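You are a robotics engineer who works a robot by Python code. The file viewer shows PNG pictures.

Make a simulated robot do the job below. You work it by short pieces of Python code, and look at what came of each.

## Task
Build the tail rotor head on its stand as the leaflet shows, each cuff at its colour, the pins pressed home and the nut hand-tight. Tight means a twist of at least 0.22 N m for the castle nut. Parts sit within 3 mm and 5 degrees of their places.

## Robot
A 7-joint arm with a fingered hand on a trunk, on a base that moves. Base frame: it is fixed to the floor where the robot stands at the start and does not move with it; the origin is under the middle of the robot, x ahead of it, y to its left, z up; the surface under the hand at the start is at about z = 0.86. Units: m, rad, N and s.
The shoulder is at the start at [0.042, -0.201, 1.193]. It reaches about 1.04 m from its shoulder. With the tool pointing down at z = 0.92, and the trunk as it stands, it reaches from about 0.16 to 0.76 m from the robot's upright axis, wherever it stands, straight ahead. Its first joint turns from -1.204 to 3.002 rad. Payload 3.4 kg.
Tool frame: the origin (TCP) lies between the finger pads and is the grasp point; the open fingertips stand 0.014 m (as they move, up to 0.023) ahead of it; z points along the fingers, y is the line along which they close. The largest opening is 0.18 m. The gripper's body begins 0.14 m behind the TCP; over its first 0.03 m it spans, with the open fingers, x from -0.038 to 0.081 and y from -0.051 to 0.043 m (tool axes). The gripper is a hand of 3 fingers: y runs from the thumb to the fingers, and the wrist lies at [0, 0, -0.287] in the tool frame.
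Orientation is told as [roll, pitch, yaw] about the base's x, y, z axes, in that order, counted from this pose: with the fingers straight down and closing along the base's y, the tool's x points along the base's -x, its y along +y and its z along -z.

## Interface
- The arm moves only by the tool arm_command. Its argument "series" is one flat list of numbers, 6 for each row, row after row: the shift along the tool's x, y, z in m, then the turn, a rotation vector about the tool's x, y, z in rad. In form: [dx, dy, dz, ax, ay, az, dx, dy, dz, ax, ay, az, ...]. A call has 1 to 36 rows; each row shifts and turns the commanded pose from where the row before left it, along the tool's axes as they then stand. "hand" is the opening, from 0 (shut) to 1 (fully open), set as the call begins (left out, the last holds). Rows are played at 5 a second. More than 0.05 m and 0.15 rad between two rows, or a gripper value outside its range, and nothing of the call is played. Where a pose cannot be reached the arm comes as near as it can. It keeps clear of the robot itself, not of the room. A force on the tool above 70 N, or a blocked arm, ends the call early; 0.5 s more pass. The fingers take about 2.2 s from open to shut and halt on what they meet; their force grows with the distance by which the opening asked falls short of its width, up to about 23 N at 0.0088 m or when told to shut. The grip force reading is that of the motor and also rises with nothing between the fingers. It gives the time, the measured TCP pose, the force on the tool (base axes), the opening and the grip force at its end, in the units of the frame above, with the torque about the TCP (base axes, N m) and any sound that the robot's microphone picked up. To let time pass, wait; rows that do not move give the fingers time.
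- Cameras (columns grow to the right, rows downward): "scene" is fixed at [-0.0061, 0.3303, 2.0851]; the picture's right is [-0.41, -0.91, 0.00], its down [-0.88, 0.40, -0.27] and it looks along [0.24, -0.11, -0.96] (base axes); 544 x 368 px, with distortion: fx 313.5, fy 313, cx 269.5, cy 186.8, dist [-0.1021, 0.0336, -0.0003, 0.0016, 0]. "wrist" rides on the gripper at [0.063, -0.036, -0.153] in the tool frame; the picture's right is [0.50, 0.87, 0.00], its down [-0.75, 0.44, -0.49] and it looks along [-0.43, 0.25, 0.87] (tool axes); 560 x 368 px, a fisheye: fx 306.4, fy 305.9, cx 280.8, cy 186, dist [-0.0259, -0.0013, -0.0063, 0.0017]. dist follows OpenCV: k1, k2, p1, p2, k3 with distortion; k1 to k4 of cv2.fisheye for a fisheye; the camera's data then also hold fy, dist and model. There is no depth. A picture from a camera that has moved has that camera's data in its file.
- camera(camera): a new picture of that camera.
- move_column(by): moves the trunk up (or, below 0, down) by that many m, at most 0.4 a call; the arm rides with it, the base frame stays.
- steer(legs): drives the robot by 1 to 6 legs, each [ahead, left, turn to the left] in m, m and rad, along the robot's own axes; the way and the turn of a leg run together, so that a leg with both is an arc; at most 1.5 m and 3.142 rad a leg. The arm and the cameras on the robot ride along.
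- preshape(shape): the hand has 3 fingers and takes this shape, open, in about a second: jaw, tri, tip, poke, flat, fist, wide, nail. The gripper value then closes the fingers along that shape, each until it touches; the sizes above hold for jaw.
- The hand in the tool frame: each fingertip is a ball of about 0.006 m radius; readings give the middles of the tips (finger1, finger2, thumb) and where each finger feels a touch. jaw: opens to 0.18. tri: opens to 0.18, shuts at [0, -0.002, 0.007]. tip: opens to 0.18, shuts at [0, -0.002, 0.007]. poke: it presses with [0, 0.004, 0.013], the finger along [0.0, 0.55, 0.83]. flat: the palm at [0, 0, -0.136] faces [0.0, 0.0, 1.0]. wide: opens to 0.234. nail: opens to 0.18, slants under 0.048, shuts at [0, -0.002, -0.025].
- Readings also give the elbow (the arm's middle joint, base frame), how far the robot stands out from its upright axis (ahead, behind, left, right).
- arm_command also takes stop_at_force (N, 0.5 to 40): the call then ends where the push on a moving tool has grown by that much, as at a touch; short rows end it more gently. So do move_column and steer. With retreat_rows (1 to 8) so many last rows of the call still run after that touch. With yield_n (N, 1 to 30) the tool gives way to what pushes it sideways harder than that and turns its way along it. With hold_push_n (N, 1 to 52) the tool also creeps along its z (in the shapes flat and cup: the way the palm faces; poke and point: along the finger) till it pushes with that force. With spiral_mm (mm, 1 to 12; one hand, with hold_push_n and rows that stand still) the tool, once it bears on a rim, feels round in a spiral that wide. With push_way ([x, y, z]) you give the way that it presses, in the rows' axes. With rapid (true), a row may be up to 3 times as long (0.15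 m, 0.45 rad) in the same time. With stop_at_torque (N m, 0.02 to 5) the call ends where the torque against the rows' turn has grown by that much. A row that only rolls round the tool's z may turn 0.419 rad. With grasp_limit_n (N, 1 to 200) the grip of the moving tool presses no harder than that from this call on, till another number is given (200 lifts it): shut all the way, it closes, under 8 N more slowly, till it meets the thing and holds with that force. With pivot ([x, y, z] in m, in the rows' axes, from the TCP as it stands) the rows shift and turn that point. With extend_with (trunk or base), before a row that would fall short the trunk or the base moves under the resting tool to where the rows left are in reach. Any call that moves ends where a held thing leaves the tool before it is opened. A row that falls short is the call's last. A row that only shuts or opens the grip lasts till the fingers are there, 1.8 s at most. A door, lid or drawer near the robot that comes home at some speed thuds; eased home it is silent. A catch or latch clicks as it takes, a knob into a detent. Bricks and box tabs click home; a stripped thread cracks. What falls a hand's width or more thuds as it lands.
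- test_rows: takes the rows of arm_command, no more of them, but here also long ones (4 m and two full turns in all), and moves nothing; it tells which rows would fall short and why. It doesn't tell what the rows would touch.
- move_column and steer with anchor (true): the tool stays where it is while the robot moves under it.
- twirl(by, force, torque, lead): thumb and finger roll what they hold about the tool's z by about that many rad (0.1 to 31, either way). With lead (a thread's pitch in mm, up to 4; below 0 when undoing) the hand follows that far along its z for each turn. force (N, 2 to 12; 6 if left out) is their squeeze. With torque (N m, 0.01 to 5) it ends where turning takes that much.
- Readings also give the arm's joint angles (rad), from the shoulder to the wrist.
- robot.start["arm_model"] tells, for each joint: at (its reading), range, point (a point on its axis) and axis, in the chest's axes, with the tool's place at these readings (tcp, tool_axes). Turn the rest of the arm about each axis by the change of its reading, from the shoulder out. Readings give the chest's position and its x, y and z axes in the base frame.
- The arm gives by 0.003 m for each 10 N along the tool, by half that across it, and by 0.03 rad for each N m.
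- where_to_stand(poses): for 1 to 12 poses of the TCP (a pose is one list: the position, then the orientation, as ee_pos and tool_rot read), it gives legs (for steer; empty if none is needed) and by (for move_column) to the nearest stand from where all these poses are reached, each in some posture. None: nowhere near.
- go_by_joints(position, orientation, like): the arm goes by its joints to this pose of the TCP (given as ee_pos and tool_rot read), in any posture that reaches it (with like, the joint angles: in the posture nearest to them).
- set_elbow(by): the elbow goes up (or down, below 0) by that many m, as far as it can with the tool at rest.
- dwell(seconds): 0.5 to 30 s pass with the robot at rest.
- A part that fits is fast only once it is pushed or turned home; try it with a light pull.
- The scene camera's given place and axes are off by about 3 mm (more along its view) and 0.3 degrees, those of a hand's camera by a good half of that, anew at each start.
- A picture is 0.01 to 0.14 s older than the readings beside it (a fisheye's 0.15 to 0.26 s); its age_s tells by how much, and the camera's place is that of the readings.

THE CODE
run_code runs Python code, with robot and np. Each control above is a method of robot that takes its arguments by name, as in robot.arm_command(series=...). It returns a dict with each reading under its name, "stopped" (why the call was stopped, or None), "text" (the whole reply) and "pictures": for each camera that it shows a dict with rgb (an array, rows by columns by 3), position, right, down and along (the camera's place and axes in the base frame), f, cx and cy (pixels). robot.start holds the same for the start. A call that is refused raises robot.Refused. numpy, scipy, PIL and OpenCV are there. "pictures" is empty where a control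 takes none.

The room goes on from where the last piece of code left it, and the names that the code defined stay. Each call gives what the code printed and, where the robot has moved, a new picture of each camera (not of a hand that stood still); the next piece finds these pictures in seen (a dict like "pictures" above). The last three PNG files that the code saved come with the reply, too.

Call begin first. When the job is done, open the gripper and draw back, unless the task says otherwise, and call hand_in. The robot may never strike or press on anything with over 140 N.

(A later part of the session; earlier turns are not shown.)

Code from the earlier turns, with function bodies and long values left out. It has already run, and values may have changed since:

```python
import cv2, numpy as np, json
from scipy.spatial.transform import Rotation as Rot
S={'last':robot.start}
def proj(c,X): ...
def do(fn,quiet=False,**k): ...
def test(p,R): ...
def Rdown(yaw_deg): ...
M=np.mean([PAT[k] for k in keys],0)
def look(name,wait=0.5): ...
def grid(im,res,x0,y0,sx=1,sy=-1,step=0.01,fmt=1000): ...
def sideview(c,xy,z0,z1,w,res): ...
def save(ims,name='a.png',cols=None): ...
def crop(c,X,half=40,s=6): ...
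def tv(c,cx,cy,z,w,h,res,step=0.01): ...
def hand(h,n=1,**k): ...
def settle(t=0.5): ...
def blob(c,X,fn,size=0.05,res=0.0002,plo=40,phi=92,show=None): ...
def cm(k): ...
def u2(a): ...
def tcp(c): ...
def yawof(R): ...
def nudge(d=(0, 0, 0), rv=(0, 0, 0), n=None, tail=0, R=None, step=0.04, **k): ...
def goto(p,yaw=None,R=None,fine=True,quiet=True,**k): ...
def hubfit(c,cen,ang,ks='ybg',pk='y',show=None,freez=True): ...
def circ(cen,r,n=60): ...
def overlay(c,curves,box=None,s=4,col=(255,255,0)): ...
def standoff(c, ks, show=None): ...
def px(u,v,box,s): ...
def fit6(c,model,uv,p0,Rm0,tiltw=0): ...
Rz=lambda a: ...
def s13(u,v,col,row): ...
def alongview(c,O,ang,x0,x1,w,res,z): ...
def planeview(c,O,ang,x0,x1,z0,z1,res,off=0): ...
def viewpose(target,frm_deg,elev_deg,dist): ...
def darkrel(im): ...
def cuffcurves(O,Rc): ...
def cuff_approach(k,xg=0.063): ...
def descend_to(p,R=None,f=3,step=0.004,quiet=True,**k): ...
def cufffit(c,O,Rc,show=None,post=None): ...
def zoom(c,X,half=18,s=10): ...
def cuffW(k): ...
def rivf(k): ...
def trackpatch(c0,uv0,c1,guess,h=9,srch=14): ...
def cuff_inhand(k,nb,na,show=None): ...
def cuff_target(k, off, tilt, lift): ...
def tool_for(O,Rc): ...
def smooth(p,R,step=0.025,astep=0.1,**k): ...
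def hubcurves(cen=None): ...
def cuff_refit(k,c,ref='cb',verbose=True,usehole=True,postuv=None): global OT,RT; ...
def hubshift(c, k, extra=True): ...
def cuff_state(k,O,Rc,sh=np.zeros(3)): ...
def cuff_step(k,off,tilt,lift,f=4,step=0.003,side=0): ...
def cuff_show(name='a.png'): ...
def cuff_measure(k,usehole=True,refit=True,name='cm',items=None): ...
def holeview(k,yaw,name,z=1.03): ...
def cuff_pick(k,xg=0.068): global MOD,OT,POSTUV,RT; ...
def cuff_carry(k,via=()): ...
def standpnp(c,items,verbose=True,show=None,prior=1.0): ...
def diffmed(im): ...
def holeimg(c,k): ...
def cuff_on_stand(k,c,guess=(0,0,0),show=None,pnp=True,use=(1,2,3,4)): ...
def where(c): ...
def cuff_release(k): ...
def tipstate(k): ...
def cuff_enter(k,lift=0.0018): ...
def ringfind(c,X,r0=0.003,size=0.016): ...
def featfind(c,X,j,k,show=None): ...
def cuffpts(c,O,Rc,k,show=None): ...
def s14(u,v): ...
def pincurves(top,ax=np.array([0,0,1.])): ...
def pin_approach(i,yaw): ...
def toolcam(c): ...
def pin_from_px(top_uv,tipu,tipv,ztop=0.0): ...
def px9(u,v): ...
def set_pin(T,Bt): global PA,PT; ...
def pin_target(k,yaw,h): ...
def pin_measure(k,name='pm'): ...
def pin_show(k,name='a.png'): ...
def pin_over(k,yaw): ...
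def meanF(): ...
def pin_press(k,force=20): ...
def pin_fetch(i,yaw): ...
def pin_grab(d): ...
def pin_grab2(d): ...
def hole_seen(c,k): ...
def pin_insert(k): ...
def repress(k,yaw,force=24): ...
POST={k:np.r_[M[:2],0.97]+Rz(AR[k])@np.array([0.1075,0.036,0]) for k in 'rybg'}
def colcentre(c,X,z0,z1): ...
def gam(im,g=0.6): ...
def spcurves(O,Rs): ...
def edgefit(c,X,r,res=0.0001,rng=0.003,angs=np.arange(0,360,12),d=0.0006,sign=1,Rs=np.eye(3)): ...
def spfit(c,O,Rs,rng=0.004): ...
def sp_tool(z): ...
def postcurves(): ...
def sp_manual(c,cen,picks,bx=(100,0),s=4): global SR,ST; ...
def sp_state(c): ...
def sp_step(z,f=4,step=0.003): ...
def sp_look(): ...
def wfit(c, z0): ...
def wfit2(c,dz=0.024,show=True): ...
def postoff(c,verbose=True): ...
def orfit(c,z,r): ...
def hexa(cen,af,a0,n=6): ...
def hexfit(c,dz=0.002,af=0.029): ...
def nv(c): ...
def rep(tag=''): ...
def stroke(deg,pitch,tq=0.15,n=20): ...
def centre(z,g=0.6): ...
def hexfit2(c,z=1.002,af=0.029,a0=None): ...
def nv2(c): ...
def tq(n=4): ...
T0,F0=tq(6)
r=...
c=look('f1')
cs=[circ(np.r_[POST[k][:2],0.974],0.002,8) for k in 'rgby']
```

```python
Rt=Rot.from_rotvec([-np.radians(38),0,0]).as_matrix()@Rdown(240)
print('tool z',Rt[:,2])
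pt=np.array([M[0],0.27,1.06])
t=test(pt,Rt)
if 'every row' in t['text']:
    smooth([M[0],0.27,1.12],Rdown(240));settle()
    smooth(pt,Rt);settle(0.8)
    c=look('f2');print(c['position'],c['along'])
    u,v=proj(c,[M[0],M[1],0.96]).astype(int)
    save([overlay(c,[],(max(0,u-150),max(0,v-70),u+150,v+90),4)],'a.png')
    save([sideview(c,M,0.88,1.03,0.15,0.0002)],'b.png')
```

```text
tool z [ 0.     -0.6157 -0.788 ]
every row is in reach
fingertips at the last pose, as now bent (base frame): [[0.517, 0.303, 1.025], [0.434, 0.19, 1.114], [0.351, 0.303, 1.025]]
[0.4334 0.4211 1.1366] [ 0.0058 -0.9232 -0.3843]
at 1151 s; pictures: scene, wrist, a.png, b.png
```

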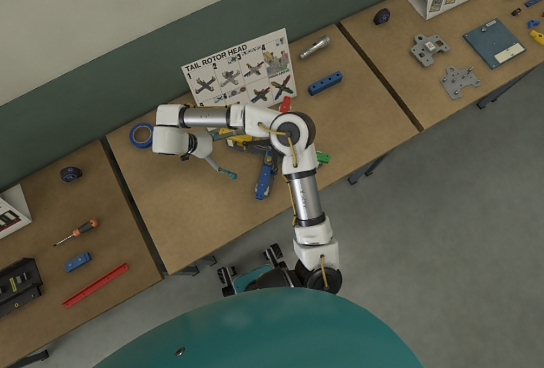

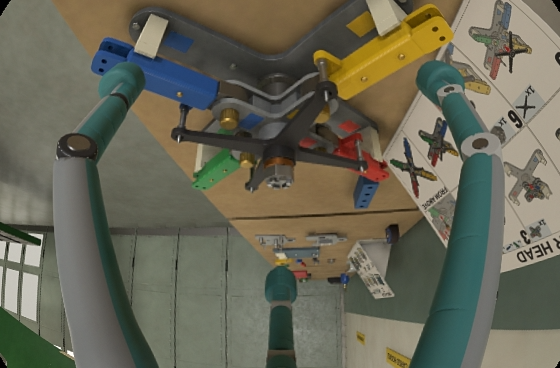

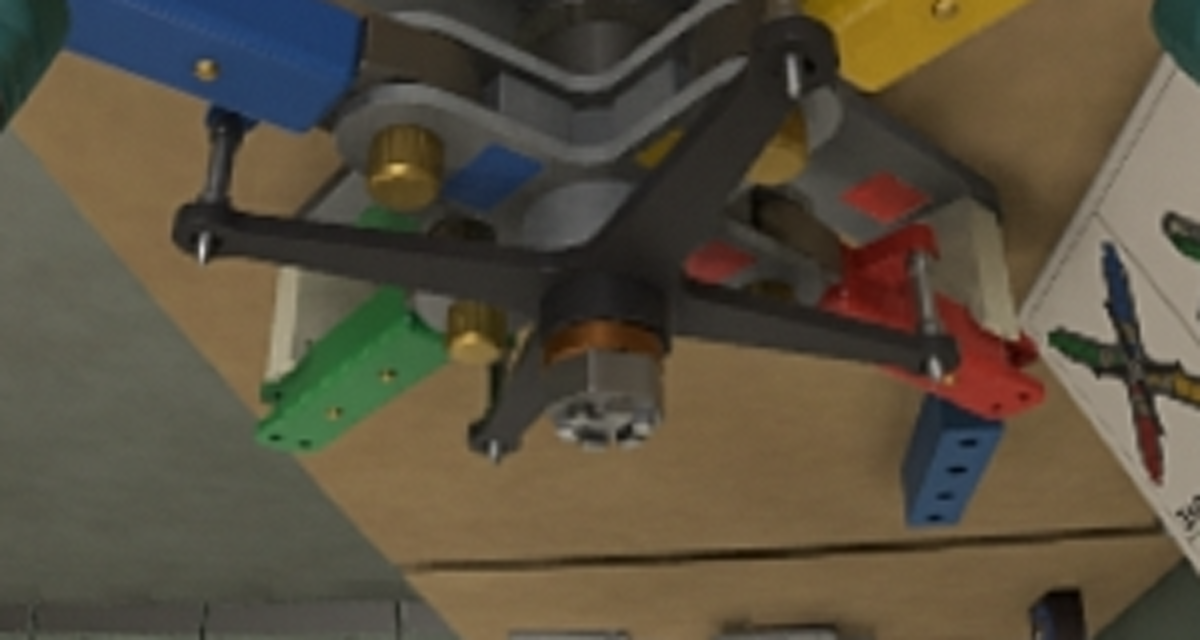

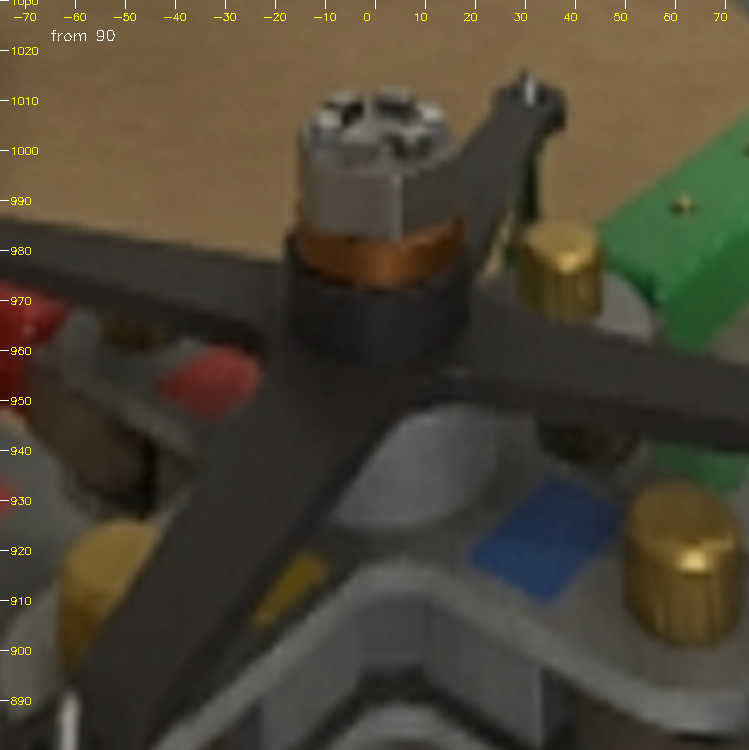

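```python
smooth([0.40,0.33,1.14],Rdown(240));settle()
smooth([0.26,0.50,1.12],Rdown(190));settle(1.0)
print(S['last']['text'])
s1=robot.camera(camera='scene')['pictures']['scene']['rgb'];s0=robot.start['pictures']['scene']['rgb']
save([cv2.resize(np.ascontiguousarray(x[:330]),None,fx=2,fy=2,interpolation=cv2.INTER_CUBIC) for x in (s0,s1)],'a.png',1)
```

```text
t: 1157.9
ee_pos: [0.2581, 0.4976, 1.1211]
tool_rot: [0.0, 0.002, -2.964]
force: [0.2, 0.1, 0.1]
mean force: [0.06, 0.12, -0.08]
ft_torque: [0.03, 0.02, 0.03]
grip_width: 0.1802
gripper_force: 0.0
shape: jaw
fingertips: [[0.0829, 0.0477, 0.0075], [-0.0825, 0.047, 0.0085], [-0.0003, -0.0959, 0.0081]]
joint angles: [2.353, 0.267, -1.845, 1.789, -0.902, 1.398, -0.387]
elbow: [0.22, 0.1478, 1.4545]
trunk travel left (down, up): [-0.316, 0.227]
robot x, y, heading: [-0.1071, 0.4217, -0.002]
stands out: [0.475, 0.278, 0.27, 0.341]
chest position: [-0.086, 0.418, 1.2073]
chest axes: [[0.998, -0.0014, -0.0631], [0.0015, 1.0, 0.0022], [0.0631, -0.0023, 0.998]]
at 1158 s; pictures: scene, wrist, a.png
```

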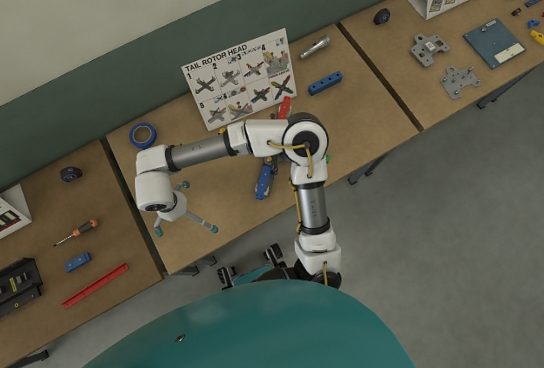

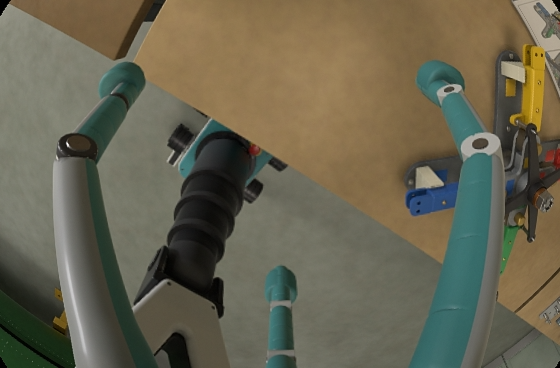

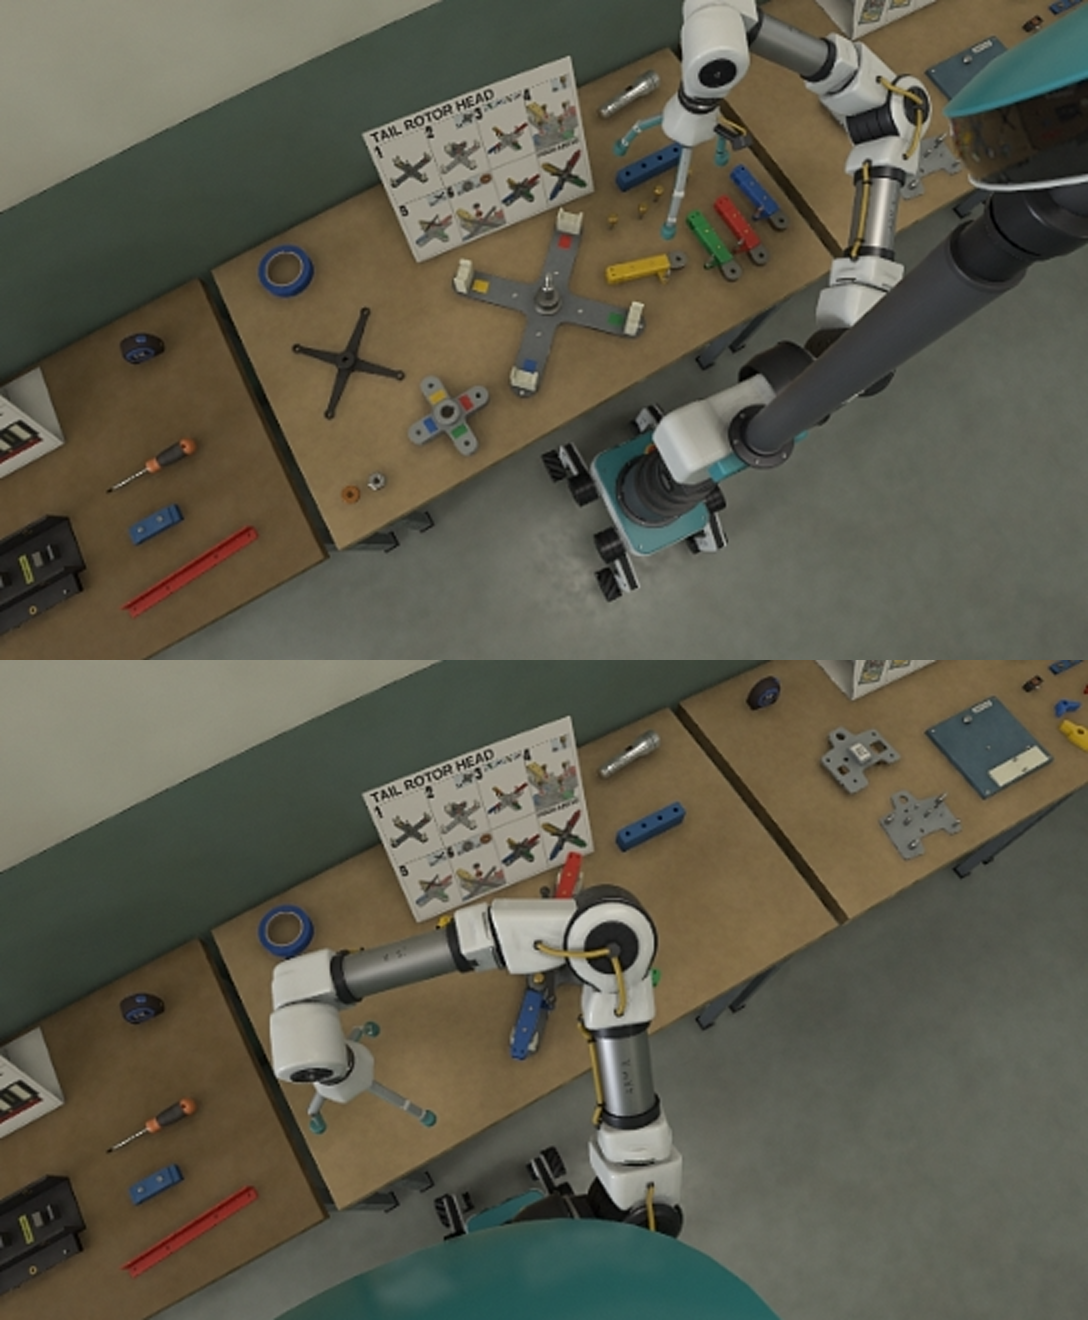

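Request:
hand_in()

```text
Handed in.
```

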